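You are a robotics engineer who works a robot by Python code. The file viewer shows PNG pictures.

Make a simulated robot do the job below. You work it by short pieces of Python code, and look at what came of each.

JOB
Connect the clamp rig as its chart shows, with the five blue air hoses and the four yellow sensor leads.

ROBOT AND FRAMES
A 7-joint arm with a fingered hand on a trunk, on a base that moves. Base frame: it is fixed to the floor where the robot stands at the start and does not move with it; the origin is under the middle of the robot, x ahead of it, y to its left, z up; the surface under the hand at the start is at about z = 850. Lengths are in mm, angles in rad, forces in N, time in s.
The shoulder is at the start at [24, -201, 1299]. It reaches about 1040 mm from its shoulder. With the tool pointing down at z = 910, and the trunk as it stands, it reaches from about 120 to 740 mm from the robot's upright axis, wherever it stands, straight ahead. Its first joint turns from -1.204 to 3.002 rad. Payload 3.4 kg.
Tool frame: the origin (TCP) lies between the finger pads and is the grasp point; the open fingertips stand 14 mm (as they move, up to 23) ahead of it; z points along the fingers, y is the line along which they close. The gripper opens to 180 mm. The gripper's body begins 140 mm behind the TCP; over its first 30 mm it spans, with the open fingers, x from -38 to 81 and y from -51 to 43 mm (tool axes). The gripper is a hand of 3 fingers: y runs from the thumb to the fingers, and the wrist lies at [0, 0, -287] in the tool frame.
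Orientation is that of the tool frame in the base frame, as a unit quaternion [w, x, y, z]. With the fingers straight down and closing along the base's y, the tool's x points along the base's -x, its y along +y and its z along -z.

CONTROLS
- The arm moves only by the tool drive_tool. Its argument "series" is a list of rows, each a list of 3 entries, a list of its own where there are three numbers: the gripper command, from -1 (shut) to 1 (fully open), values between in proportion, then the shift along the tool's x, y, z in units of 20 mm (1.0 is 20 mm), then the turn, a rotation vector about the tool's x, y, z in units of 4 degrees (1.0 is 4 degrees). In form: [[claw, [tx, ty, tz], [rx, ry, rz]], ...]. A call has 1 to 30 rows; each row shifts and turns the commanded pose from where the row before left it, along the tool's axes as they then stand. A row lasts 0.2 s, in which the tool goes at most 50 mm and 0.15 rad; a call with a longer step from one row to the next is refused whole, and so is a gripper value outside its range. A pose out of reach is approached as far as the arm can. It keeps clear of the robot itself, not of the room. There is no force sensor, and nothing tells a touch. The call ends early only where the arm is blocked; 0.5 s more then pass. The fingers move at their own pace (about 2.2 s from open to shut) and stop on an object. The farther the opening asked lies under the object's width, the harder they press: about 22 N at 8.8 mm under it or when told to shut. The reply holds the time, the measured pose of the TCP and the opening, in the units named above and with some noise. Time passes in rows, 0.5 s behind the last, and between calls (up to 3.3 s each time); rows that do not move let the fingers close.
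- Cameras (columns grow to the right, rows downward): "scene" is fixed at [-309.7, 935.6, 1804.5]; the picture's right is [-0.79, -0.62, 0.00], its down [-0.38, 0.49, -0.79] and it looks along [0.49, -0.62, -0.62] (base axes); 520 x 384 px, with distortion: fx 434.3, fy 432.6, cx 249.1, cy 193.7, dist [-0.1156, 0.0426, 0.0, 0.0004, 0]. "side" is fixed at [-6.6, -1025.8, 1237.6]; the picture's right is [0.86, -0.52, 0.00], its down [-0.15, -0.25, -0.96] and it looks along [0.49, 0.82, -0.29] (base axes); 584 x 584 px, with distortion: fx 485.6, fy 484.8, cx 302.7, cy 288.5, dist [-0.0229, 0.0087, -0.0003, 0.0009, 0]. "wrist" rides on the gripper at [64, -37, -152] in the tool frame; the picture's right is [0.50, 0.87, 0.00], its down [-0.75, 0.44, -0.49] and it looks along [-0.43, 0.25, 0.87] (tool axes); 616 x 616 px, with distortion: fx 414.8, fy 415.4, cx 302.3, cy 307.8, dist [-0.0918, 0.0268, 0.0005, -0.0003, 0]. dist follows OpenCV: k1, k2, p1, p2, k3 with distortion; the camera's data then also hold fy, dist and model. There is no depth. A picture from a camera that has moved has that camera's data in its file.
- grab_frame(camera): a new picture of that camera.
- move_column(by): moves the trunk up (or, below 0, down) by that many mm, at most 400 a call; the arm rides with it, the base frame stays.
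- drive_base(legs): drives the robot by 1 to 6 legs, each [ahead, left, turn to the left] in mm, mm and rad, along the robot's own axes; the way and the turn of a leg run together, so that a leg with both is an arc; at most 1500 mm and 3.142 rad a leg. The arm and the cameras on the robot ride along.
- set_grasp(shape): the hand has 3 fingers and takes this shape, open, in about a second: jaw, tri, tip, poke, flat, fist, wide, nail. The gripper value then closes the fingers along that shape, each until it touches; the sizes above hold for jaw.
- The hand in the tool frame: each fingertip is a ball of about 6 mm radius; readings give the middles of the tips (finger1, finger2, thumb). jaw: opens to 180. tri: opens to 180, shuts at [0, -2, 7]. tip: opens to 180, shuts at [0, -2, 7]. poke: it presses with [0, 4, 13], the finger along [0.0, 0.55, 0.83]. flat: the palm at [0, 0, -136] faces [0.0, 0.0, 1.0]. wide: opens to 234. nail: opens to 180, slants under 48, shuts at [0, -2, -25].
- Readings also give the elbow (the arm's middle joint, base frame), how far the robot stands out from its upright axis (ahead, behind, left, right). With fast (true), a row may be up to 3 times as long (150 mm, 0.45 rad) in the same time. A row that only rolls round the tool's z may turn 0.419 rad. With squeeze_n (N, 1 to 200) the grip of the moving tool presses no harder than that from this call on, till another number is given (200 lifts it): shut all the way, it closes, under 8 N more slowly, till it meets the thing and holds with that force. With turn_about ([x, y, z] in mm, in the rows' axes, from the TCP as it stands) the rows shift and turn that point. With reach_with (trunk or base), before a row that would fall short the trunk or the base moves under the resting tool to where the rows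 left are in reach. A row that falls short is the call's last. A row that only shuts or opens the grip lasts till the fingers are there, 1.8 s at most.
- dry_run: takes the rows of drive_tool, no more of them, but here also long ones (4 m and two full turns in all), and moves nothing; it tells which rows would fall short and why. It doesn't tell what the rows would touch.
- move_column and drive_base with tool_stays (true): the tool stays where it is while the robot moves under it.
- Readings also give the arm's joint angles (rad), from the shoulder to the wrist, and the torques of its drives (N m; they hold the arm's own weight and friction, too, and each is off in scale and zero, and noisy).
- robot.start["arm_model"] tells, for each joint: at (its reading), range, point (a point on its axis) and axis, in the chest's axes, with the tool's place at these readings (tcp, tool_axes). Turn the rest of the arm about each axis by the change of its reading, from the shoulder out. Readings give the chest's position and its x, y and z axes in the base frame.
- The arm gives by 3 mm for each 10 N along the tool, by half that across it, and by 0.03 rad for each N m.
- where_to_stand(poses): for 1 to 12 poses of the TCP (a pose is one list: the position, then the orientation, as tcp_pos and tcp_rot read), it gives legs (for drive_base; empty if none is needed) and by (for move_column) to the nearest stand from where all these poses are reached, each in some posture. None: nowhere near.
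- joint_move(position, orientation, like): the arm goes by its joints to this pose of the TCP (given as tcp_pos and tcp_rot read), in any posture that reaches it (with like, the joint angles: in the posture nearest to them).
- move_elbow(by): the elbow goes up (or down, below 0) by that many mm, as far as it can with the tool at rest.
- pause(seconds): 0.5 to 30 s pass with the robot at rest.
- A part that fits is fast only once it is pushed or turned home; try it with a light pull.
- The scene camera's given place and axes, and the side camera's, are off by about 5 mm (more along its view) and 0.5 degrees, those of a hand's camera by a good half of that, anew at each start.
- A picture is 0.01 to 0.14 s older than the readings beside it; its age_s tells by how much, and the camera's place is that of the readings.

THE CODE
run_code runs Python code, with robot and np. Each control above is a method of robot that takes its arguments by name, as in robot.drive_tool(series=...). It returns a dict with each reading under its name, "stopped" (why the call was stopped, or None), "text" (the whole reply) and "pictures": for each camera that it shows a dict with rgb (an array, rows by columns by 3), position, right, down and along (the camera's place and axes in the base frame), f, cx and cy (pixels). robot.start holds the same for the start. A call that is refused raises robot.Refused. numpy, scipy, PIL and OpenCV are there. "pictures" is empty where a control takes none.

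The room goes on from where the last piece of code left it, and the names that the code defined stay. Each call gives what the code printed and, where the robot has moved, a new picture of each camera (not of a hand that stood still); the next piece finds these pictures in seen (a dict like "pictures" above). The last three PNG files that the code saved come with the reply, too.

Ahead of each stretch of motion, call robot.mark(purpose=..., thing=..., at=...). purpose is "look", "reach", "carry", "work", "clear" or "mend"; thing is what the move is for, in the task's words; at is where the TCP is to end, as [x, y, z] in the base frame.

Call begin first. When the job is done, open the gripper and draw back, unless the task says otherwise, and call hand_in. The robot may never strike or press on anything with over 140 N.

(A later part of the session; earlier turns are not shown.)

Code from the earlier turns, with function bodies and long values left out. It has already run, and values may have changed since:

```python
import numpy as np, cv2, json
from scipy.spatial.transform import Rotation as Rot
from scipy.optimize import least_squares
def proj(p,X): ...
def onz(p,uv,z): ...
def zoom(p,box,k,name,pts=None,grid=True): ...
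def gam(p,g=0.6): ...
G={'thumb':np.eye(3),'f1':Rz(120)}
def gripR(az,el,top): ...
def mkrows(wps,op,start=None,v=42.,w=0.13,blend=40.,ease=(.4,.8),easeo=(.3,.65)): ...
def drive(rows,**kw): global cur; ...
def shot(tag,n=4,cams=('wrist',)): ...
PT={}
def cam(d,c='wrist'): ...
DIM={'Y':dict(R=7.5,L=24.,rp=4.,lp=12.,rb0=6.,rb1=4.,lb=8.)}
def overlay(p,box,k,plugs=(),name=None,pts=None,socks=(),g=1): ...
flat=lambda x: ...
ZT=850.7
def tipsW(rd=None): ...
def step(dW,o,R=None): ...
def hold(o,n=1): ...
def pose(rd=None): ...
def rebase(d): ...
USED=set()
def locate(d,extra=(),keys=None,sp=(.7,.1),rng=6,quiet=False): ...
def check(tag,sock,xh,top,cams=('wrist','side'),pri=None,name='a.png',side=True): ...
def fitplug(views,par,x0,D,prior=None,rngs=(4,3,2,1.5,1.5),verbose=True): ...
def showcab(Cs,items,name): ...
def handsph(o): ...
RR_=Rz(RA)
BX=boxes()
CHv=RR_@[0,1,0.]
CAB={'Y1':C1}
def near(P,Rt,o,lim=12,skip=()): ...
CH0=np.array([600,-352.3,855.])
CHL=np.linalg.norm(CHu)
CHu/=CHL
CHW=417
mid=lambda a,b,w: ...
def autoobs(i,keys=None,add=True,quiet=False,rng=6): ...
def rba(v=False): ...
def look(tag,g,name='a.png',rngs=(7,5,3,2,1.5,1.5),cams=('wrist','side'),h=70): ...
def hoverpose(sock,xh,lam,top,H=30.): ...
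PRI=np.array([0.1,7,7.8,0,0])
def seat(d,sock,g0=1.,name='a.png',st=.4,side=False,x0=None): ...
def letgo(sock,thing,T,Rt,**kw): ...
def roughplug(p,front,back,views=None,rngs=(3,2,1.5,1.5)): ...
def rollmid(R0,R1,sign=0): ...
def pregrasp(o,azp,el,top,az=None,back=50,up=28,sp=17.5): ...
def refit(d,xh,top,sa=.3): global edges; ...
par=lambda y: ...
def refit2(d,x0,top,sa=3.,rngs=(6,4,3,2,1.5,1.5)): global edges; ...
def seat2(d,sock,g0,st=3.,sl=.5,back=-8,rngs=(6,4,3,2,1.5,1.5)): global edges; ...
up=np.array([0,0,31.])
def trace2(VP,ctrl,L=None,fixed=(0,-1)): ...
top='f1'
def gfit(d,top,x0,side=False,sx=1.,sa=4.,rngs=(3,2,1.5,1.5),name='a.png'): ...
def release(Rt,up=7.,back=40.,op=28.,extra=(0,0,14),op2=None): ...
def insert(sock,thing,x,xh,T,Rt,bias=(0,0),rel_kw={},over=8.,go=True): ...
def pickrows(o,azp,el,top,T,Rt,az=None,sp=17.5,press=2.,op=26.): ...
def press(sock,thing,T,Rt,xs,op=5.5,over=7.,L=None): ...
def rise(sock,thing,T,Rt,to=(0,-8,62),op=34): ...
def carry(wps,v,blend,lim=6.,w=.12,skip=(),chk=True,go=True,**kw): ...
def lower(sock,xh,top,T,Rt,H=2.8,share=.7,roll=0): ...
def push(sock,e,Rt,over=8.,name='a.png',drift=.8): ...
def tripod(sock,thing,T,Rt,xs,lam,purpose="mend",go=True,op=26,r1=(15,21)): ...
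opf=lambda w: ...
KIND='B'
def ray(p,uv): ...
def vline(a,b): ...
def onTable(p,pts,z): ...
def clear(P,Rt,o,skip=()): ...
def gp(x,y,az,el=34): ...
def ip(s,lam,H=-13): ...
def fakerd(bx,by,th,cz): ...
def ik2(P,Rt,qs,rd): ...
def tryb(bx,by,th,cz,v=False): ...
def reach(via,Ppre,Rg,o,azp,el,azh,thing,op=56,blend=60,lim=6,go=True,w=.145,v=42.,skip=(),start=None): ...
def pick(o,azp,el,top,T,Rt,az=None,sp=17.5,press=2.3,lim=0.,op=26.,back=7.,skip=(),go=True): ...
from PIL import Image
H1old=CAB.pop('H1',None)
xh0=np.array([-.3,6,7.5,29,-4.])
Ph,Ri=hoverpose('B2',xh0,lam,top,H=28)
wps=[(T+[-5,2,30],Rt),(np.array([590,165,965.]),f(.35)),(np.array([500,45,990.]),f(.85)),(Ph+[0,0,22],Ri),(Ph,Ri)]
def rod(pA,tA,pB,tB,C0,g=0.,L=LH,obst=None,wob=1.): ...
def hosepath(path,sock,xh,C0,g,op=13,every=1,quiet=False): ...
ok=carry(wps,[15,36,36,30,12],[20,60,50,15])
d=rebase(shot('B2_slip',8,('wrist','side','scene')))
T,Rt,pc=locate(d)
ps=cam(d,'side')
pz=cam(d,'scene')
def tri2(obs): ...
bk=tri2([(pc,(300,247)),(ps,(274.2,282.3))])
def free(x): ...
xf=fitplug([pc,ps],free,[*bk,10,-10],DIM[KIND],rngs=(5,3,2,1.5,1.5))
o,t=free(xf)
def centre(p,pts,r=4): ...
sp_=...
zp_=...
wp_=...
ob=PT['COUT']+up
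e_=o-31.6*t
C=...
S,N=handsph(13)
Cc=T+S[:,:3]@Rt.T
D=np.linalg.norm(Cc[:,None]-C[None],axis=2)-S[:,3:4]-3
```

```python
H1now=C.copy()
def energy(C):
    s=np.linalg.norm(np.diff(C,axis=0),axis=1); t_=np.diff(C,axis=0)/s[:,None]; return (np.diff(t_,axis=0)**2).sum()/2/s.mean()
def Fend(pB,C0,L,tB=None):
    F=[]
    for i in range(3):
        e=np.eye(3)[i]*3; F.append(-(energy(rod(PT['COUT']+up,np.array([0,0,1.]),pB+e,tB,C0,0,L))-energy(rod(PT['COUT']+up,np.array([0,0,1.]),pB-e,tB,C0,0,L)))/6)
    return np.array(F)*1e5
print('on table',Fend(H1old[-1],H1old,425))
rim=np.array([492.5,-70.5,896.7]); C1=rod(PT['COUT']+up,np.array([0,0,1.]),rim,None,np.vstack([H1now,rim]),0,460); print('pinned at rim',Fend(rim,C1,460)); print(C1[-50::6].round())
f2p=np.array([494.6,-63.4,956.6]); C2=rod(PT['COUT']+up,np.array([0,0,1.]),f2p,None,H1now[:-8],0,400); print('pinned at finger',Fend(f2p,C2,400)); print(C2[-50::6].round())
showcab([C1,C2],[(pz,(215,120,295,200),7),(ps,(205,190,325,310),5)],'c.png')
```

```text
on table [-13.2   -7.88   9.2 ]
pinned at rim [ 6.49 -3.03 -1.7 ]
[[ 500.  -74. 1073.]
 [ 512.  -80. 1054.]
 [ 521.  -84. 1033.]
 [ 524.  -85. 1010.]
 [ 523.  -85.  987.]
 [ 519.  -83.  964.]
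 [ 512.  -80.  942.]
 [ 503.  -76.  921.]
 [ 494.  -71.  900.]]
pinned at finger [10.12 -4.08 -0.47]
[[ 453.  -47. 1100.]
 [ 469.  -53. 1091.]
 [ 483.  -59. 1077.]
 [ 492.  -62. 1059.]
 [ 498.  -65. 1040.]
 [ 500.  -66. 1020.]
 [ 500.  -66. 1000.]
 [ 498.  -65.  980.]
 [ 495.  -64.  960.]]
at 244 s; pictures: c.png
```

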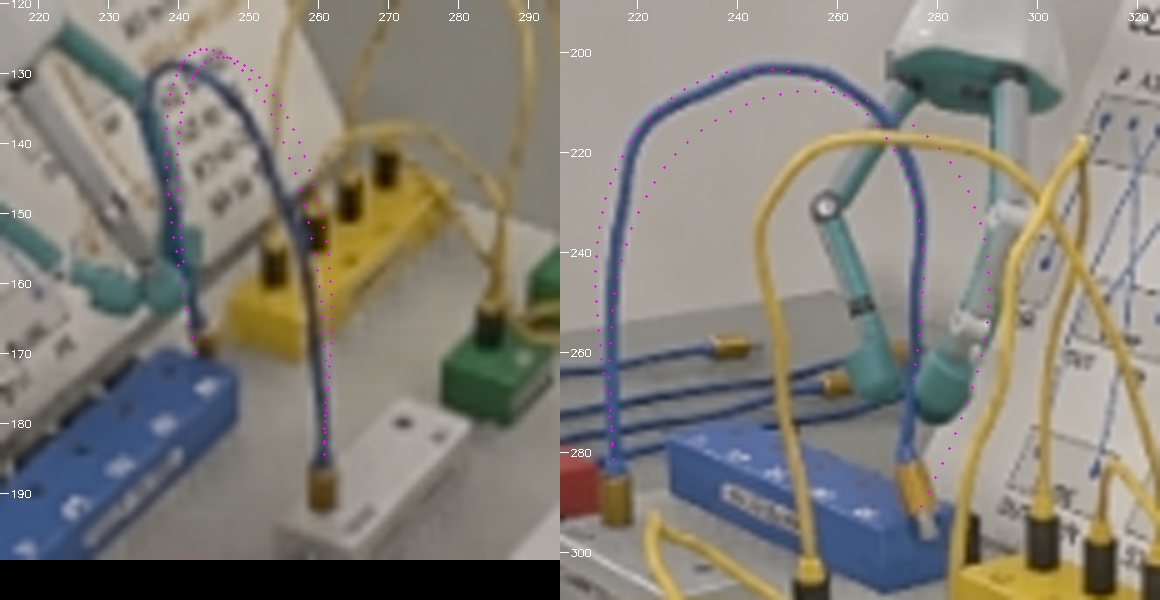

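```python
cen=np.array([495.5,-74,921.]); Pst=cen-Rt@np.array([0,0,7.]); print(Pst,Pst-T,near(Pst,Rt,34,20))
dv=Pst-T
rows=[step(dv*[.15,.6,.1],34,Rt),step(dv*[.45,.4,.3],34,Rt),step(dv*[.4,0,.35],34,Rt),step(dv*[0,0,.25],34,Rt)]
print(robot.dry_run(series=rows)['text'])
robot.mark(purpose="mend",thing="grip the slipped plug of the first blue hose anew",at=Pst.tolist())
drive(rows+hold(34,1))
d=rebase(shot('B2_strad',6,('wrist','side','scene'))); T,Rt,pc=locate(d); ps=cam(d,'side'); pz=cam(d,'scene')
Image.fromarray(np.hstack([overlay(pc,(222,170,378,326),4,[(o,t,DIM[KIND])],g=.6),overlay(ps,(250,260,300,310),14,[(o,t,DIM[KIND])],g=.6)[:624]])).save('a.png')
```

```text
[498.23 -71.91 927.1 ] [ -8.17 -21.9  -29.38] {'man': (6.5, 'f1d')}
every row is in reach
fingertips at the last pose, as now bent (base frame): [[505.0, -67.0, 915.0], [496.0, -86.0, 924.0], [485.0, -66.0, 923.0]]
t 245.0 stopped None tcp [498.7, -69.8, 928.2] [0.034, 0.841, 0.478, -0.252] open 34.1 tips [[20.1, 12.0, 7.5], [-19.7, 11.7, 8.7], [1.1, -23.1, 7.4]]
   q [1.785, 0.677, -2.269, 0.831, -1.236, 1.738, -2.307] tq [24.4, -1.84, 6.62, -2.04, 0.55, 0.19, 0.12] elbow [285.8, -109.6, 1286.7] chest [-137.8, 203.9, 1251.2]
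locate ['CIN', 'SIN', 'A2', 'B2'] shift [-0.29 -0.65 -1.03] turn [ 0.01 -0.01 -0.05] res [[0.1, -0.0], [-0.1, 0.1], [0.0, 0.2], [-0.0, -0.3]]
at 245 s; pictures: scene, wrist, side, a.png
```

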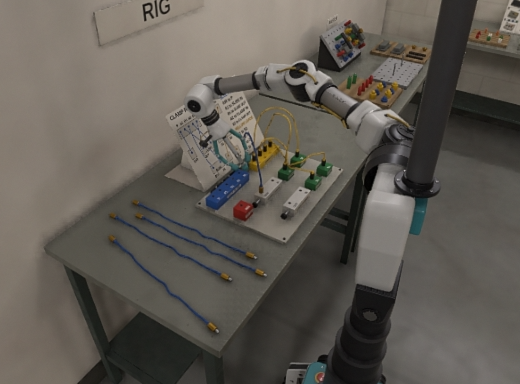

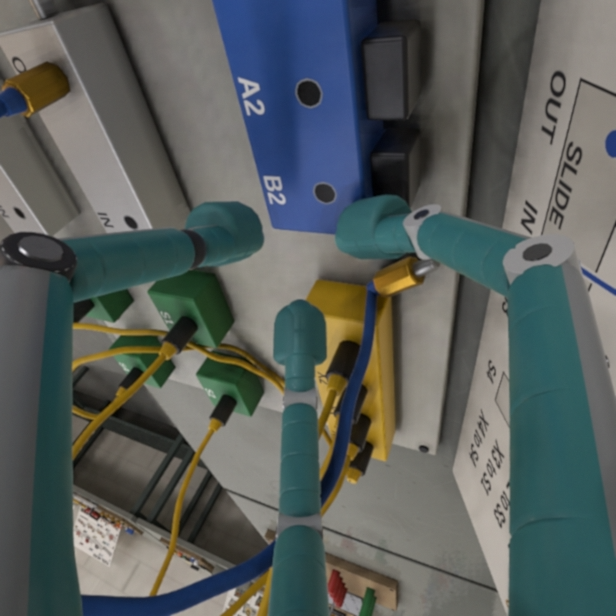

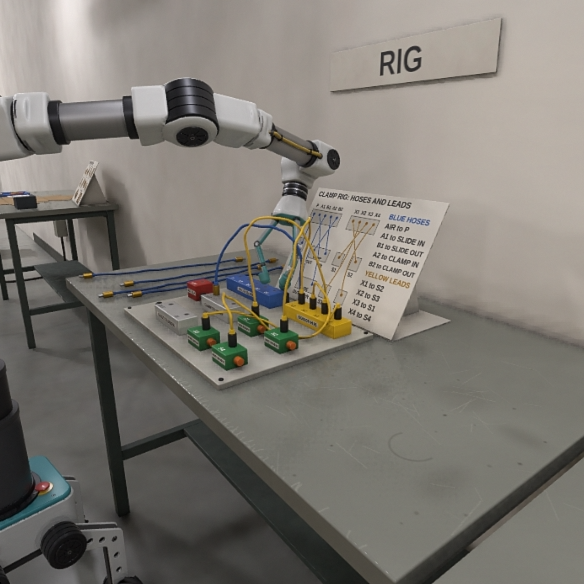

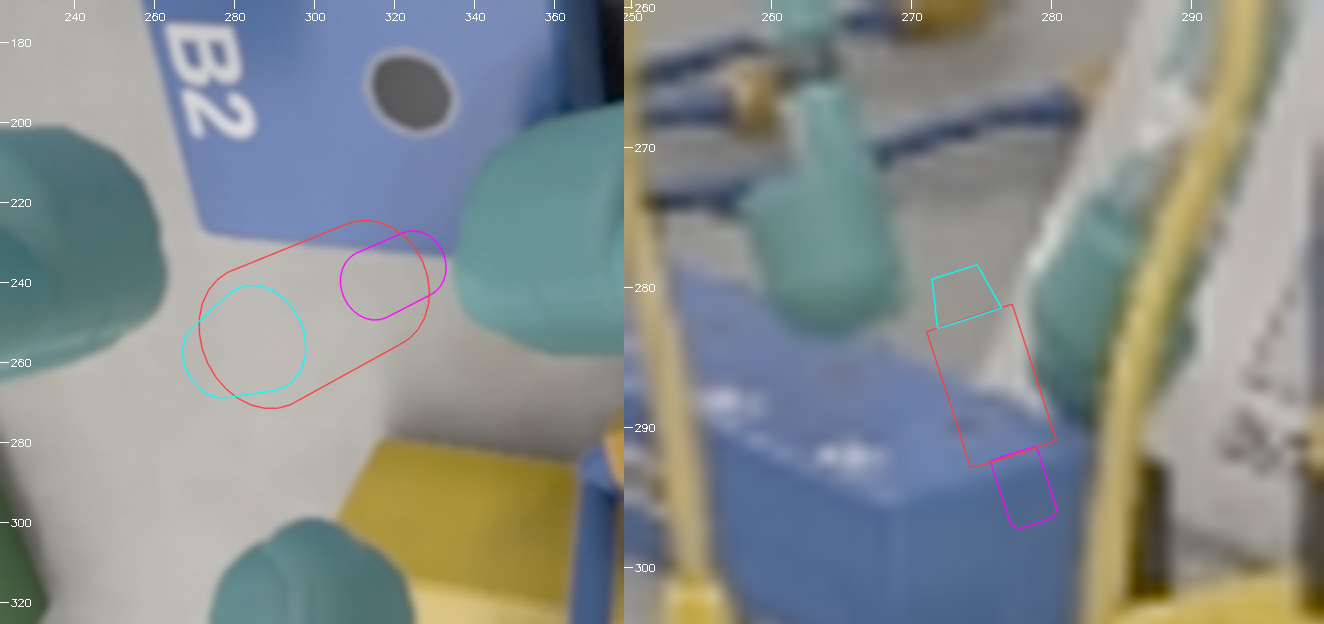

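```python
d=rebase(shot('B2_off',8,('wrist','side','scene'))); T,Rt,pc=locate(d); ps=cam(d,'side'); pz=cam(d,'scene')
zoom(gam(pc,.6),(330,190,490,350),6,'a.png')
Image.fromarray(np.hstack([zoom(gam(pz,.7),(205,110,295,200),8,None),zoom(gam(ps,.7),(205,200,325,320),6,None)])).save('b.png')
for z in (869,880,890,900): print(z,onz(pc,(413,269),z),onz(pc,(376,283),z))
```

```text
locate ['CIN', 'SIN', 'A2', 'B2'] shift [-0.29 -0.65 -1.04] turn [ 0.01 -0.01 -0.05] res [[0.1, -0.0], [-0.1, 0.1], [0.0, 0.2], [-0.0, -0.3]]
869 [ 534.37 -108.5   869.  ] [ 515.25 -124.28  869.  ]
880 [535.63 -98.88 880.  ] [ 517.76 -113.63  880.  ]
890 [536.77 -90.14 890.  ] [ 520.05 -103.95  890.  ]
900 [537.92 -81.39 900.  ] [522.33 -94.26 900.  ]
at 245 s; pictures: a.png, b.png
```

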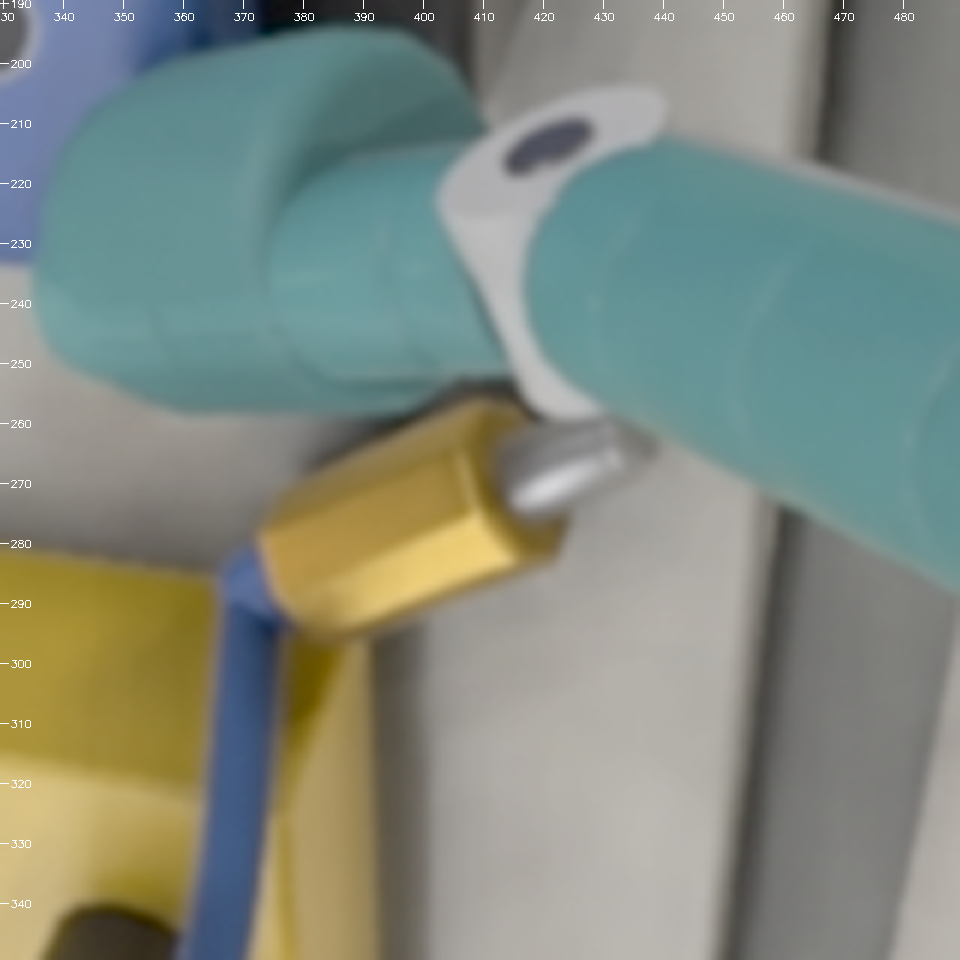

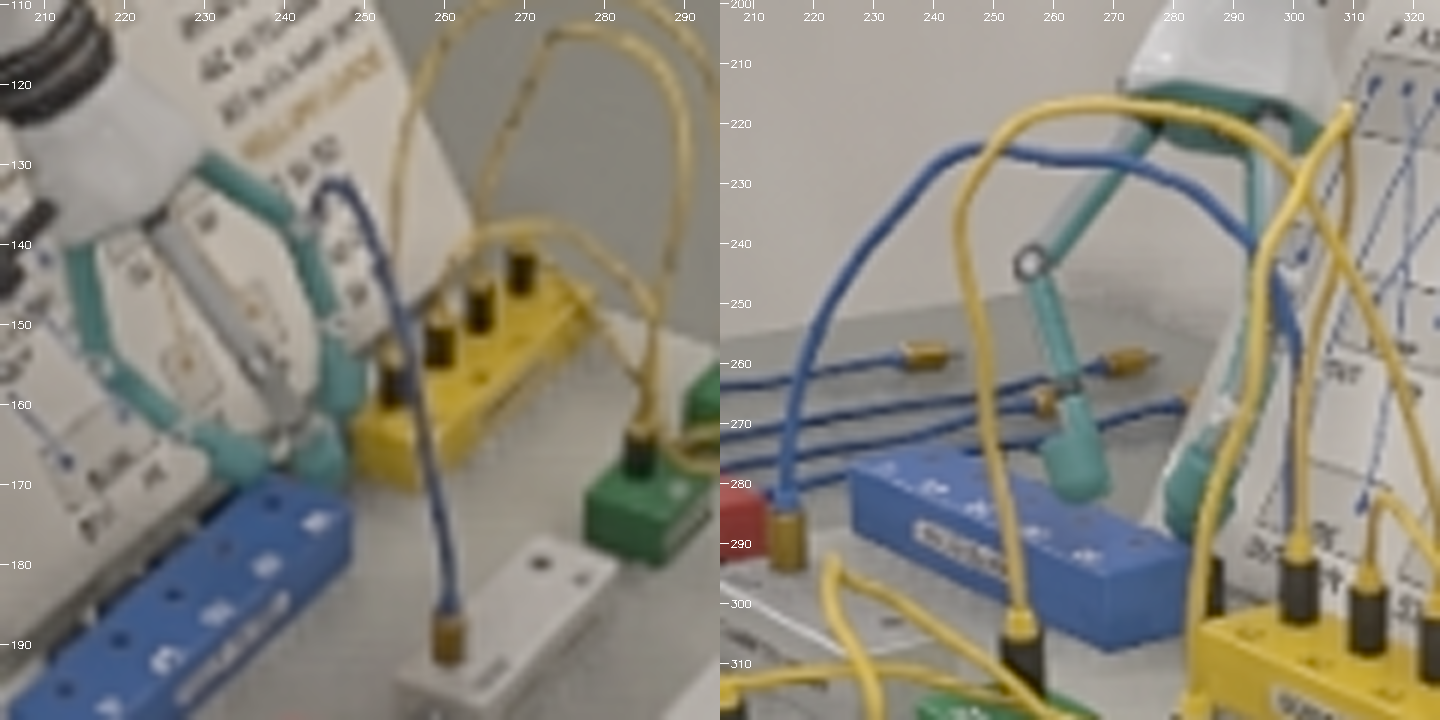

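```python
par=lambda x:(np.array(x[:3]),np.array([np.cos(np.radians(x[3]))*np.cos(np.radians(x[4])),np.sin(np.radians(x[3]))*np.cos(np.radians(x[4])),np.sin(np.radians(x[4]))]))
xp=fitplug([pc],par,[534.4,-108.5,869,40,0],DIM[KIND],rngs=(5,3,2,1.5,1.5)); o,t=par(xp); print(o,t,'boot end',o-31.6*t,PT['X1'],PT['X2'])
overlay(pc,(330,210,460,340),6,[(o,t,DIM[KIND])],'a.png',g=.6)
zoom(gam(pc,.6),(60,260,460,616),3,'b.png')
print(CAB['Y3'][::8].round(),CAB['Y4'][::8].round())
showcab([CAB[k] for k in ('Y1','Y2','Y3','Y4')],[(pc,(0,260,460,616),2),(pz,(225,90,335,200),5),(ps,(195,200,345,350),4)],'c.png')
```

```text
fit [ 534.43 -110.85  865.98   44.01    2.95] n [105] med 0.17 sd [0.48 1.87 2.38 2.27 3.8 ]
[ 534.43 -110.85  865.98] [0.72 0.69 0.05] boot end [ 511.74 -132.78  864.35] [ 508.89 -157.28  892.69] [ 513.35 -197.05  892.68]
[[ 509. -157.  924.]
 [ 515. -150.  954.]
 [ 512. -154.  996.]
 [ 502. -166. 1039.]
 [ 487. -185. 1077.]
 [ 467. -207. 1101.]
 [ 445. -230. 1103.]
 [ 424. -253. 1081.]
 [ 405. -273. 1045.]
 [ 392. -286. 1001.]
 [ 388. -290.  959.]
 [ 395. -282.  927.]] [[ 518. -237.  924.]
 [ 518. -232.  952.]
 [ 512. -230.  981.]
 [ 502. -229. 1008.]
 [ 490. -227. 1035.]
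 [ 478. -222. 1060.]
 [ 461. -215. 1081.]
 [ 435. -205. 1094.]
 [ 405. -196. 1097.]
 [ 383. -187. 1085.]
 [ 373. -180. 1063.]
 [ 371. -177. 1035.]
 [ 374. -177. 1006.]
 [ 379. -179.  977.]
 [ 384. -181.  949.]]
at 245 s; pictures: a.png, b.png
```

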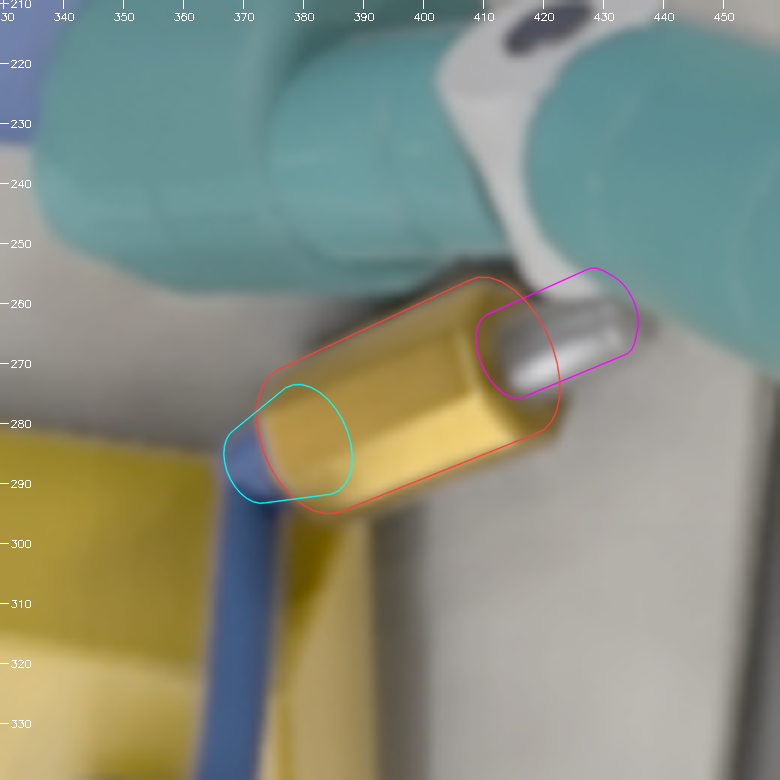

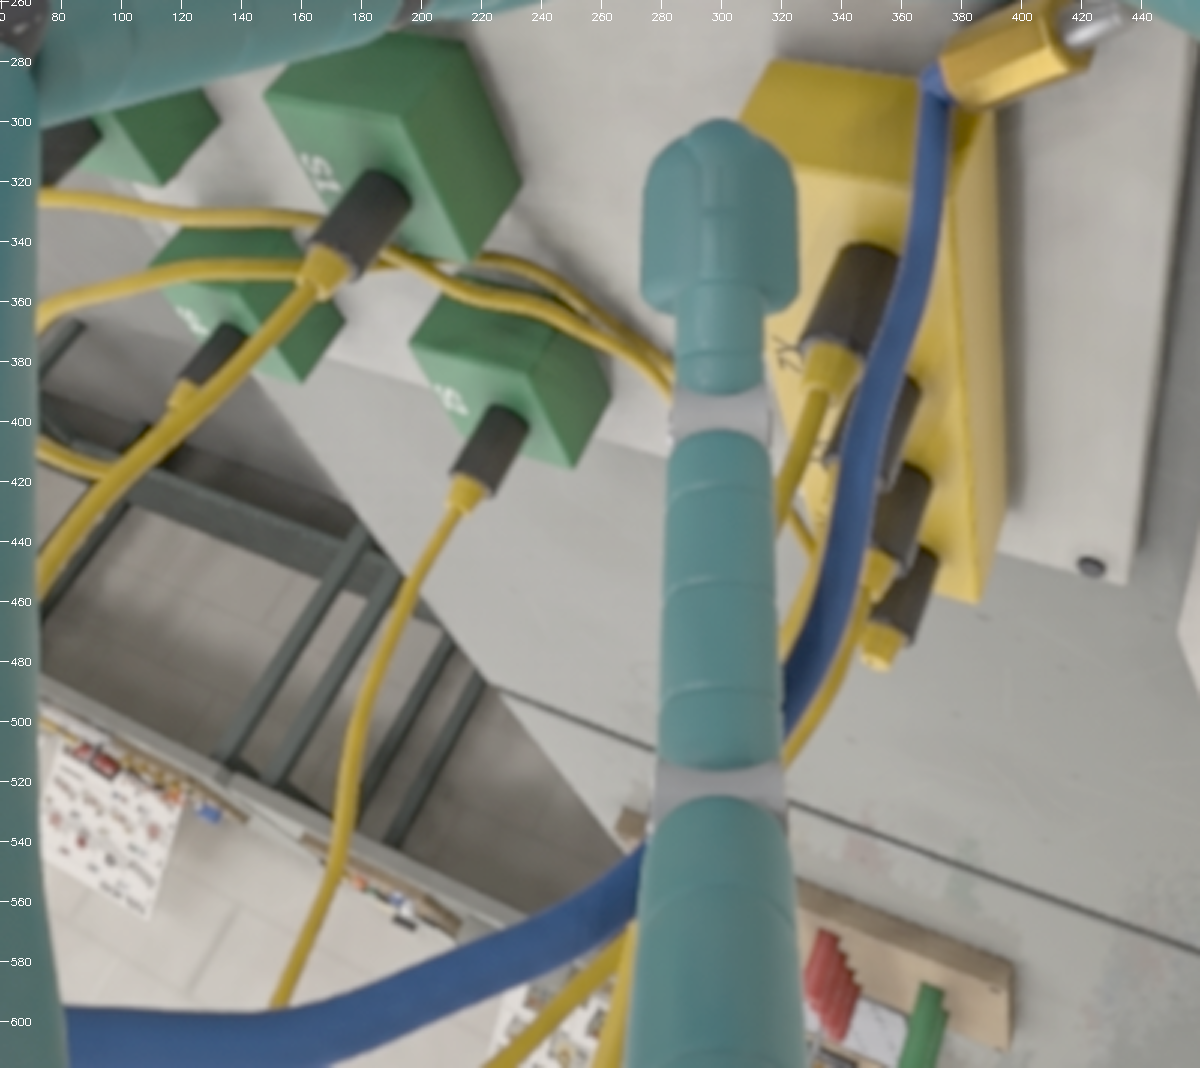

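```python
xq=fitplug([pc],lambda x:flat([x[0],x[1],868.6,x[2]]),[534.4,-108.5,42],DIM[KIND],rngs=(3,2,1.5,1.5)); o,t=flat([xq[0],xq[1],868.6,xq[2]]); e_=o-31.6*t; print(e_)
sp_=[(215,278),(217,265),(222,251),(230,238),(238,228),(246,224),(258,225.5),(270,226),(282,230),(292,239),(298,250),(300,256),(299.5,275),(299.3,288)]
zp_=[(260.3,181),(258.5,171),(256.5,160),(254.5,150),(252,141),(248.5,134),(246,132.3),(244,135)]
wp_=[(371,292),(369.5,320),(366,345),(358,370),(349,395),(345,420),(342,445),(334,475),(324,497),(272,553),(240,571),(200,592),(160,605),(120,606),(90,604),(8,105)]
ob=PT['COUT']+up
C=trace2([(ps,sp_),(pz,zp_),(pc,wp_)],[ob,ob+[3,-3,45],ob+[20,-15,85],[425,-50,1045],[470,-80,1045],[505,-108,1020],[524,-122,980],[524,-125,940],[518,-127,903],e_],L=425)
showcab([C],[(pc,(0,260,460,616),1),(pz,(215,120,295,200),7),(ps,(205,200,325,320),5)],'c.png')
print(C[::5].round(1)); H1now=C; CAB['H1']=C
print(robot.start['arm_model'])
```

```text
fit [ 535.7  -108.15   40.96] n [108] med 0.21 sd [0.16 0.18 0.72]
[ 511.83 -128.87  868.6 ]
length 432.0 cost 28
[[ 367.6  -12.1  927.8]
 [ 369.9  -10.9  946.3]
 [ 374.1  -11.3  963.9]
 [ 379.9  -13.4  981. ]
 [ 387.   -16.7  997.6]
 [ 395.1  -21.1 1013.8]
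 [ 404.   -26.5 1029.8]
 [ 414.   -33.  1043.9]
 [ 425.7  -41.3 1053.8]
 [ 439.4  -51.4 1057.7]
 [ 454.   -62.9 1057.6]
 [ 468.4  -74.7 1055.4]
 [ 481.9  -86.  1052. ]
 [ 495.   -96.1 1045.6]
 [ 507.7 -104.5 1035. ]
 [ 518.8 -110.9 1020.8]
 [ 526.1 -115.6 1004.6]
 [ 528.8 -118.7  987.6]
 [ 528.3 -120.8  970.3]
 [ 526.7 -122.5  952.7]
 [ 524.8 -124.1  935. ]
 [ 522.5 -125.6  917.2]
 [ 519.6 -127.   899.6]
 [ 515.7 -128.1  882.2]]
{'at': [1.04388, 1.91445, -1.07111, 1.80991, -1.41145, 1.51564, 1.50622], 'range': [[-1.15192, 2.96706], [-0.40143, 2.56563], [-2.56563, 2.56563], [0.03491, 2.51327], [-2.86234, 2.86234], [-2.00713, 2.00713], [-3.00197, 3.00197]], 'point': [[19.0, -117.5, 1.4], [19.0, -192.4, 1.8], [-14.7, -301.0, 22.1], [-62.5, -563.8, 69.4], [49.0, -602.7, 70.3], [294.1, -552.1, 59.8], [294.9, -552.8, 4.8]], 'axis': [[-0.0001, -1.0, 0.0066], [-0.5021, -0.0056, -0.8648], [-0.2914, -0.9404, 0.1753], [0.0505, 0.1679, 0.9845], [0.9971, -0.0647, -0.0402], [0.0642, 0.9979, -0.0123], [0.0142, -0.0132, -0.9998]], 'slides': [False, False, False, False, False, False, False], 'tcp': [298.2, -555.9, -227.4], 'tool_axes': [[-0.9999, -0.0005, -0.0142], [-0.0003, 0.9999, -0.0132], [0.0142, -0.0132, -0.9998]]}
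at 245 s; pictures: c.png
```

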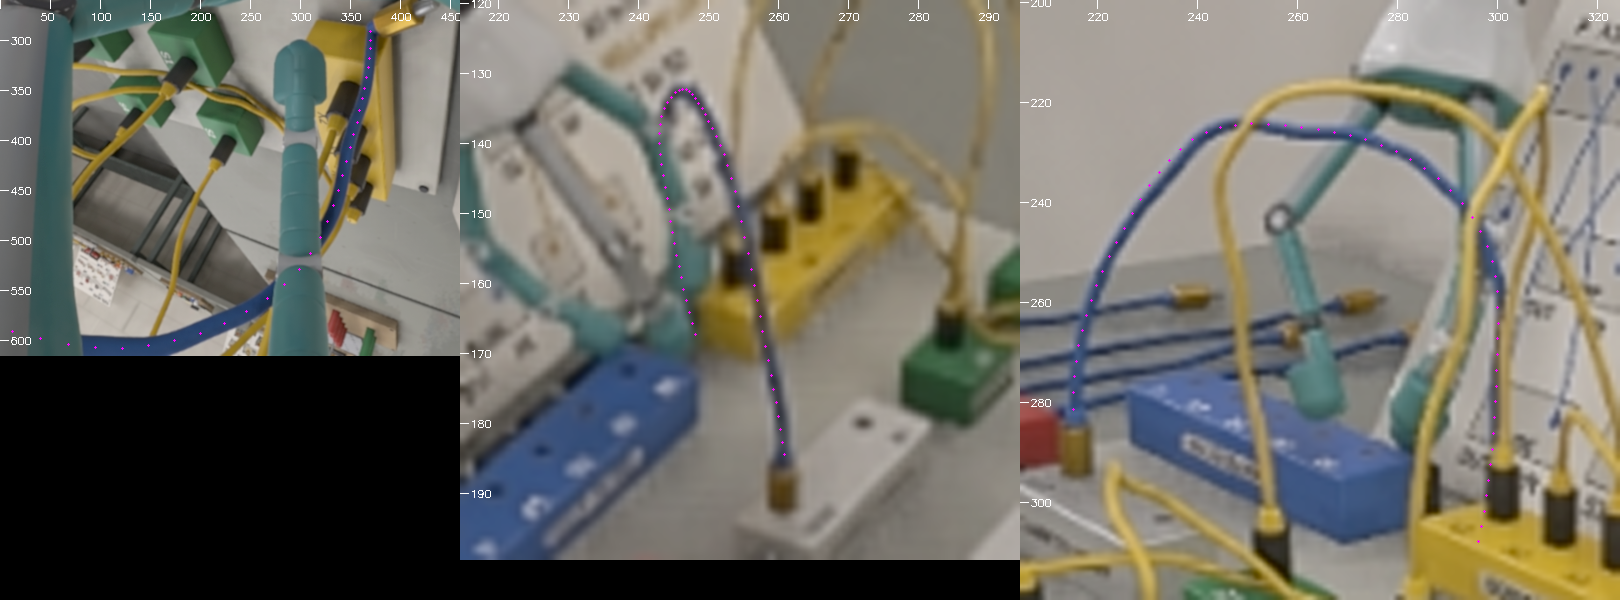

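```python
hp=np.array([521.,-126.3,908])
for lam in (-50,-40,-30,-20,-10):
  for el in (100,110,120):
    Rp=gripR(lam,el,top); Pp=hp-Rp@[0,0,7.]
    rows=mkrows([(T+[40,0,40],mid(Rt,Rp,.4)),(Pp,Rp)],26,start=(T,Rt))
    print(lam,el,near(Pp,Rp,22,12),robot.dry_run(series=rows)['text'].split('\n')[0][:150])
```

```text
-50 100 {'~Y3': (3.0, 'f2p'), '~H1': (8.2, 'thd'), 'hub': (10.0, 'f1d')} every row is in reach
-50 110 {'~Y3': (-7.6, 'f2p'), 'hub': (7.6, 'f1d'), '~H1': (7.7, 'f1d')} every row is in reach
-50 120 {'hub': (5.4, 'f1d'), '~Y3': (6.5, 'f2p'), '~H1': (6.7, 'f1d'), 'chart': (7.8, 'cam'), 'plugX1': (9.9, 'f2d')} would fall short: row 6, 7, 8, 10 (row 6: joint 4, 6 at its end (1 is at the shoulder); short by 6.0 mm and 0.122 rad; another posture of the arm reac
-40 100 {'~Y3': (-1.1, 'f2p'), '~H1': (8.3, 'thd'), 'plugX1': (9.8, 'f2d'), 'hub': (10.6, 'f2d')} every row is in reach
-40 110 {'~Y3': (-5.2, 'f2p'), 'plugX1': (7.9, 'f2d'), '~H1': (7.9, 'f1d'), 'hub': (9.3, 'f1d')} every row is in reach
-40 120 {'chart': (0.2, 'cam'), 'plugX1': (5.7, 'f2d'), '~H1': (7.0, 'f1d'), 'hub': (7.1, 'f1d'), '~Y3': (7.7, 'f2d')} would fall short: row 6, 7, 8, 9, 10, 11, 12 (row 6: joint 4, 6 at its end (1 is at the shoulder); short by 7.0 mm and 0.122 rad; another posture of t
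-30 100 {'~Y3': (-6.1, 'f2p'), 'plugX1': (5.4, 'f2d'), '~H1': (8.3, 'thd'), 'hub': (10.6, 'f2d')} every row is in reach
-30 110 {'~Y3': (-1.7, 'f2p'), 'plugX1': (3.6, 'f2d'), '~H1': (8.0, 'f1d'), 'hub': (10.8, 'f1d')} every row is in reach
-30 120 {'chart': (-3.8, 'cam'), 'plugX1': (1.7, 'f2d'), '~Y3': (2.7, 'f2d'), '~H1': (7.1, 'f1d'), 'hub': (8.5, 'f1d')} would fall short: row 5, 6, 7, 8 (row 5: joint 4, 6 at its end (1 is at the shoulder); short by 5.0 mm and 0.07 rad; another posture of the arm reache
-20 100 {'~Y3': (-9.4, 'f2p'), 'plugX1': (0.7, 'f2d'), '~H1': (8.4, 'thd'), 'hub': (10.6, 'f2d')} every row is in reach
-20 110 {'plugX1': (-0.5, 'f2d'), '~Y3': (1.5, 'f2d'), '~H1': (8.1, 'f1d')} every row is in reach
-20 120 {'chart': (-4.1, 'cam'), '~Y3': (-2.3, 'f2d'), 'plugX1': (-1.5, 'f2d'), '~H1': (7.3, 'f1d'), 'hub': (9.7, 'f1d')} would fall short: row 5, 6, 7, 8 (row 5: joint 3, 4, 6 at its end (1 is at the shoulder); short by 11.0 mm and 0.105 rad; the last pose is in reach wi
-10 100 {'~Y3': (-6.5, 'f2p'), 'plugX1': (-3.6, 'f2d'), '~H1': (8.1, 'thp'), 'hub': (10.6, 'f2d')} every row is in reach
-10 110 {'plugX1': (-3.7, 'f2d'), '~Y3': (-3.6, 'f2d'), '~H1': (8.2, 'f1d')} every row is in reach
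-10 120 {'~Y3': (-6.4, 'f2d'), 'plugX1': (-3.0, 'f2d'), 'chart': (-0.6, 'cam'), '~H1': (7.4, 'f1d'), 'hub': (10.6, 'f1d')} would fall short: row 5, 6, 7 (row 5: joint 4, 6 at its end (1 is at the shoulder); short by 15.0 mm and 0.105 rad; the last pose is in reach with the
at 245 s; pictures: scene, wrist, side
```

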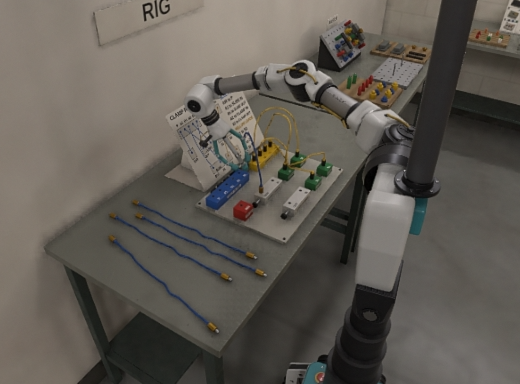

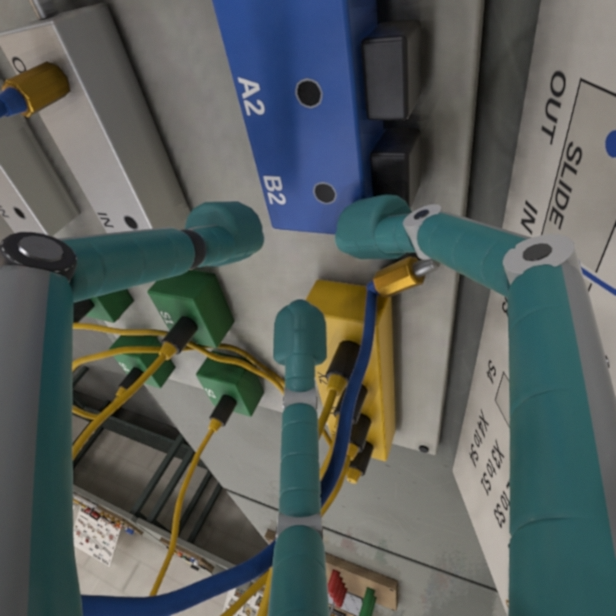

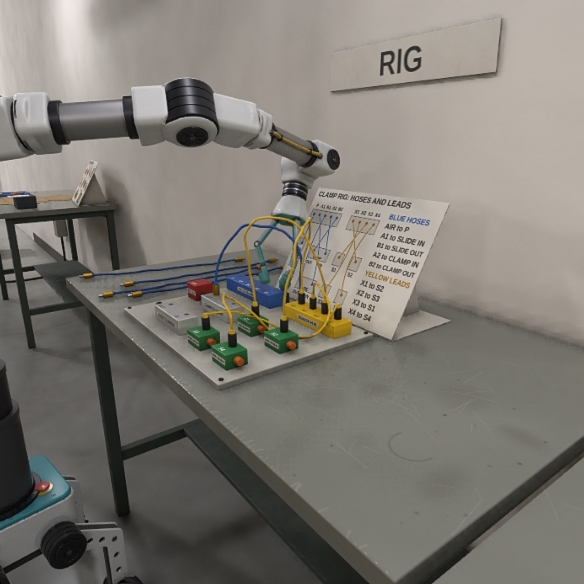

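```python
def clearv(P,Rt,o,skip=(),SN=None):
    "clearance of every hand sphere from hard things and from cables"
    S,N=SN or handsph(o); C=P+S[:,:3]@Rt.T; r=S[:,3]; Lc=C@RR_; hard=[C[:,2]-ZT-r]
    for k,(a,b) in BX.items():
        if k not in skip: hard.append(np.linalg.norm(np.maximum(0,np.maximum(a-Lc,Lc-b)),axis=1)-r)
    v=C-CH0; hard.append(np.linalg.norm(v-np.outer(np.clip(v@CHu,0,CHL),CHu)-np.outer(np.clip(v@CHv,0,CHW),CHv),axis=1)-r-8)
    for k in USED:
        if 'plug'+k not in skip: v=C-PT[k]; hard.append(np.hypot(np.hypot(v[:,0],v[:,1]),np.maximum(0,v[:,2]-26))-7.5-r)
    return np.min(hard,0),clearv.tree.query(C)[0]-3-r
from scipy.spatial import cKDTree
def optpath(wps,op,start=None,free_end=False,mh=14,mc=12,skip=(),n=6,wl=.12,wr=.25,it=40,w0=.03):
    clearv.tree=cKDTree(np.vstack([c for k,c in CAB.items() if '~'+k not in skip])); SN=handsph(op); st=start or pose(); m=len(wps)-(0 if free_end else 1)
    def mk(x):
        x=x.reshape(-1,6); return [(np.array(w[0])+x[i,:3],Rot.from_rotvec(x[i,3:]/200).as_matrix()@w[1]) if i<m else w for i,w in enumerate(wps)]
    def f(x):
        W=[st]+mk(x); out=[]
        for i in range(len(W)-1):
            dr=Rot.from_matrix(W[i+1][1]@W[i][1].T).as_rotvec(); dp=W[i+1][0]-W[i][0]
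            for s in np.arange(1,n+1)/n:
                h,c=clearv(W[i][0]+s*dp,Rot.from_rotvec(dr*s).as_matrix()@W[i][1],op,skip,SN); out+=[np.clip(mh-h,0,None)*.7,np.clip(mc-c,0,None)*.5]
            out+=[dp*wl,dr*200*wl*wr*2]
        return np.concatenate(out+[x*w0])
    r=least_squares(f,np.zeros(6*m),max_nfev=it,diff_step=None,x_scale=5.); W=mk(r.x)
    for P_,R_ in W: print(P_.round(1),'z',R_[:,2].round(2),'lam %.0f'%np.degrees(np.arctan2(*(-(R_@G[top])[[1,0],1]))))
    return W
def tiltR(lam,tilt,taz): 
    a=np.radians(taz); return Rot.from_rotvec(np.radians(tilt)*np.array([-np.sin(a),np.cos(a),0])).as_matrix()@gripR(lam,90,top)
for lam,tl,taz in ((-50,10,-50),(-50,10,0),(-50,12,20),(-45,12,20),(-40,12,30),(-40,15,20),(-55,12,0)):
    Rp=tiltR(lam,tl,taz); Pp=hp-Rp@[0,0,7.]; print(lam,tl,taz,near(Pp,Rp,22,16))
Rp=tiltR(-48,12,15); Pp=hp-Rp@[0,0,7.]
wps=optpath([(T+[30,15,70],mid(Rt,Rp,.2)),(np.array([545,-100,1045.]),mid(Rt,Rp,.75)),(np.array([538,-120,1020.]),Rp),(np.array([530,-122,960.]),Rp),(Pp+[1,1,8],Rp)],30,start=(T,Rt))
rows=mkrows(wps,30,start=(T,Rt),v=30,blend=25); print(len(rows))
for P_,R_ in mkrows.path: print(P_.round(),near(P_,R_,30,14))
```

```text
-50 10 -50 {'~Y3': (3.0, 'f2p'), '~H1': (8.2, 'thd'), 'hub': (10.0, 'f1d'), 'plugX1': (14.0, 'f2d')}
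-50 10 0 {'~H1': (8.4, 'f1d'), 'hub': (10.8, 'f1d'), 'plugX1': (14.7, 'f2d'), '~Y3': (15.8, 'f2p')}
-50 12 20 {'~H1': (5.7, 'f2p'), 'hub': (11.4, 'f1d'), 'plugX1': (15.0, 'f2d')}
-45 12 20 {'~H1': (8.4, 'f2p'), 'hub': (11.9, 'f1d'), 'plugX1': (13.2, 'f2d')}
-40 12 30 {'~H1': (7.3, 'f2p'), 'plugX1': (11.6, 'f2d'), 'hub': (12.6, 'f2d')}
-40 15 20 {'~H1': (8.4, 'f1d'), 'plugX1': (11.4, 'f2d'), 'hub': (12.0, 'f1d'), '~Y3': (13.7, 'f2p')}
-55 12 0 {'~H1': (8.4, 'f1d'), 'hub': (9.9, 'f1d'), 'plugX1': (14.1, 'f1d')}
[525.7 -41.5 962.2] z [-0.32 -0.56 -0.77] lam 9
[561.2 -91.5 996.2] z [-0.29 -0.41 -0.86] lam -6
[ 556.7 -125.8 1003.8] z [-0.31 -0.31 -0.9 ] lam -24
[ 529.5 -120.5  975.4] z [-0.28 -0.17 -0.94] lam -39
[ 523.4 -124.9  922.8] z [-0.2  -0.05 -0.98] lam -49
15
[501. -68. 932.] {'~H1': (2.4, 'f2m'), 'man': (11.9, 'f1d')}
[507. -61. 940.] {'~H1': (13.2, 'f2m')}
[516. -52. 950.] {}
[526. -50. 962.] {}
[539. -60. 975.] {}
[551. -78. 987.] {'~H1': (12.6, 'f2d')}
[558. -93. 995.] {'~H1': (10.4, 'f2d')}
[ 559. -107. 1000.] {'~H1': (10.6, 'f2d')}
[ 556. -117. 1001.] {'~H1': (12.1, 'f2d')}
[ 550. -123.  997.] {'~H1': (10.8, 'f2d')}
[ 541. -123.  987.] {'~H1': (8.1, 'f2d'), '~Y3': (11.1, 'f2d')}
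[ 532. -122.  972.] {'~H1': (10.9, 'f2d'), '~Y3': (12.3, 'f2d')}
[ 526. -123.  949.] {'~H1': (11.9, 'f1d')}
[ 524. -124.  931.] {'~H1': (11.2, 'f2p')}
[ 523. -125.  923.] {'~H1': (10.3, 'f2p')}
at 245 s; pictures: none, as the robot has not moved
```

```python
rows=mkrows(wps,30,v=30,blend=25); dr=robot.dry_run(series=rows+[step([0,0,-10],30,Rp)])['text']; print(dr)
if 'every row is in reach' in dr:
    robot.mark(purpose="mend",thing="pinch the first blue hose just above its dropped plug",at=Pp.tolist())
    drive(rows+hold(30,1))
    d=rebase(shot('H1_str',6,('wrist','side','scene'))); T,Rt,pc=locate(d); ps=cam(d,'side'); pz=cam(d,'scene')
    showcab([H1now],[(pc,(180,140,440,440),3),(ps,(255,220,335,320),8)],'c.png')
```

```text
every row is in reach
fingertips at the last pose, as now bent (base frame): [[537.0, -143.0, 902.0], [499.0, -131.0, 908.0], [529.0, -104.0, 902.0]]
t 248.5 stopped None tcp [522.6, -126.6, 922.4] [0.043, 0.982, -0.158, -0.097] open 29.6 tips [[17.7, 10.7, 7.8], [-19.7, 10.2, 6.9], [-0.1, -20.5, 7.4]]
   q [1.861, 0.955, -2.187, 0.962, -1.23, 1.536, -1.065] tq [20.57, -3.22, 8.11, -1.39, 0.76, -0.02, 0.14] elbow [242.2, -205.9, 1285.3] chest [-136.3, 203.7, 1241.4]
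locate ['SIN'] shift [ 0.26 -0.32 -0.38] turn [ 0.04  0.04 -0.01] res [[0.0, -0.0]]
at 249 s; pictures: scene, wrist, side, c.png
```

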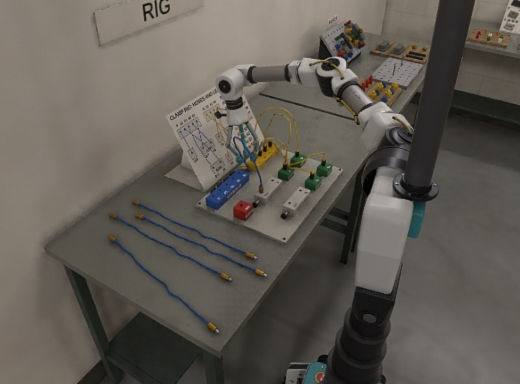

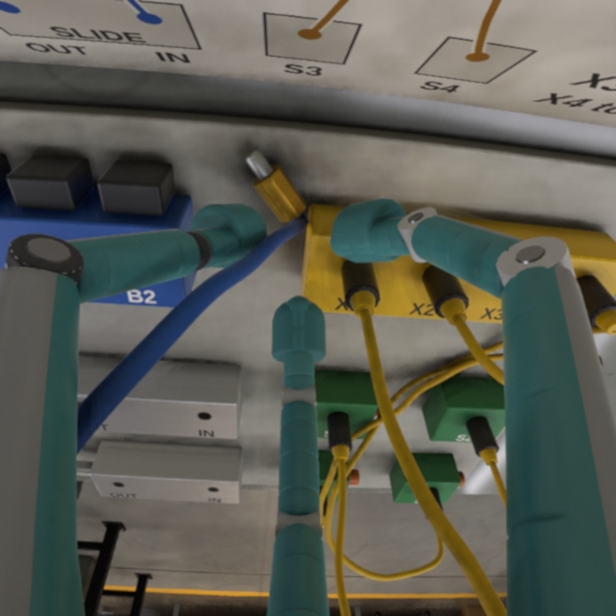

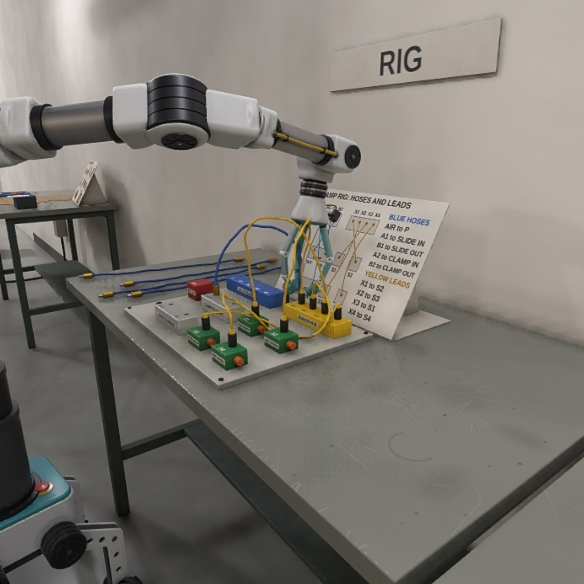

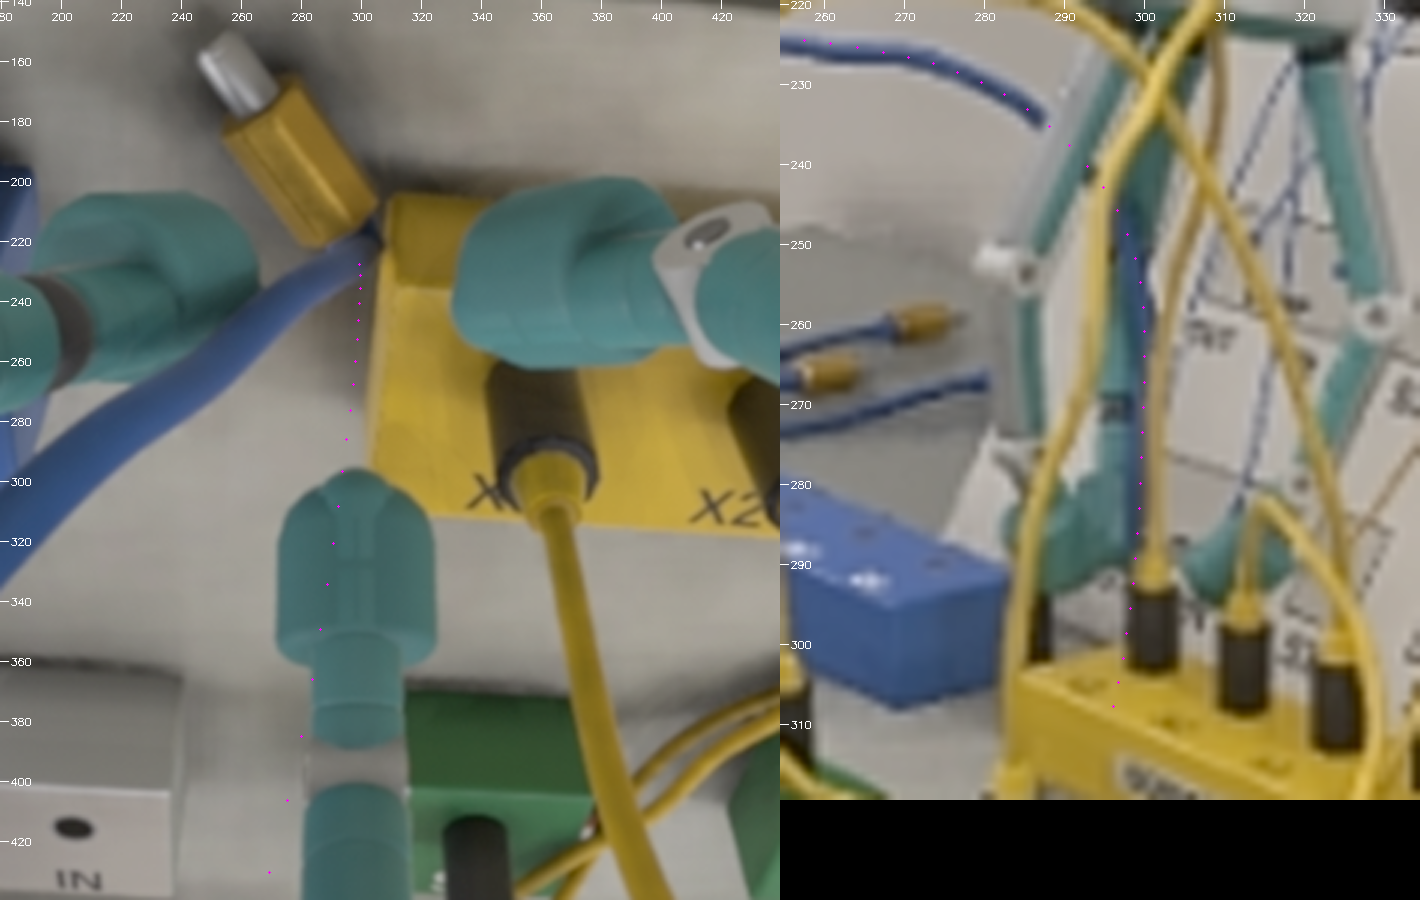

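```python
xq=fitplug([pc],lambda x:flat([x[0],x[1],868.6,x[2]]),xq,DIM[KIND],rngs=(5,3,2,1.5,1.5)); o,t=flat([xq[0],xq[1],868.6,xq[2]]); e_=o-31.6*t; print(e_)
wp_=[(296,225),(283,232),(268,243),(250,260),(228,276),(204,294),(182,318),(150,357),(120,392),(92,428)]
sp_=[(215,278),(217,265),(222,251),(230,238),(238,228),(246,224),(258,225.3),(270,226),(280,229.5),(287,234),(297.5,248),(299.5,256),(299.5,264),(298.8,275),(298.6,286)]
zp_=[(260.3,181),(258.5,171),(256.5,160)]
C=trace2([(ps,sp_),(pz,zp_),(pc,wp_)],[ob,ob+[3,-3,45],ob+[20,-15,85],[425,-50,1045],[470,-70,1045],[505,-88,1020],[534,-102,980],[535,-108,940],[525,-117,903],e_],L=425)
showcab([C],[(pc,(60,140,440,480),2),(pz,(215,110,295,200),7),(ps,(205,200,335,320),5)],'c.png')
print(C[60::4].round(1)); CAB['H1']=H1now=C
print(T+Rt@[0,0,7],tipsW())
```

```text
fit [ 535.84 -107.55   43.4 ] n [129] med 0.20 sd [0.14 0.14 0.51]
[ 512.88 -129.27  868.6 ]
length 435.0 cost 17
[[ 498.2  -56.7 1046.2]
 [ 510.3  -62.2 1041. ]
 [ 521.4  -67.8 1033.4]
 [ 531.1  -73.4 1023.5]
 [ 538.5  -79.  1011.8]
 [ 542.9  -84.3  999.1]
 [ 544.   -89.3  985.8]
 [ 542.5  -94.   972.2]
 [ 539.7  -98.5  958.5]
 [ 536.4 -102.9  944.8]
 [ 533.  -107.2  931.2]
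 [ 529.3 -111.6  917.7]
 [ 525.4 -116.1  904.4]
 [ 521.2 -120.7  891.2]
 [ 516.6 -125.5  878.2]]
[ 520.57 -126.75  915.52] [[ 533.4  -142.23  913.2 ]
 [ 498.91 -129.81  920.68]
 [ 526.32 -107.01  913.18]]
at 249 s; pictures: c.png
```

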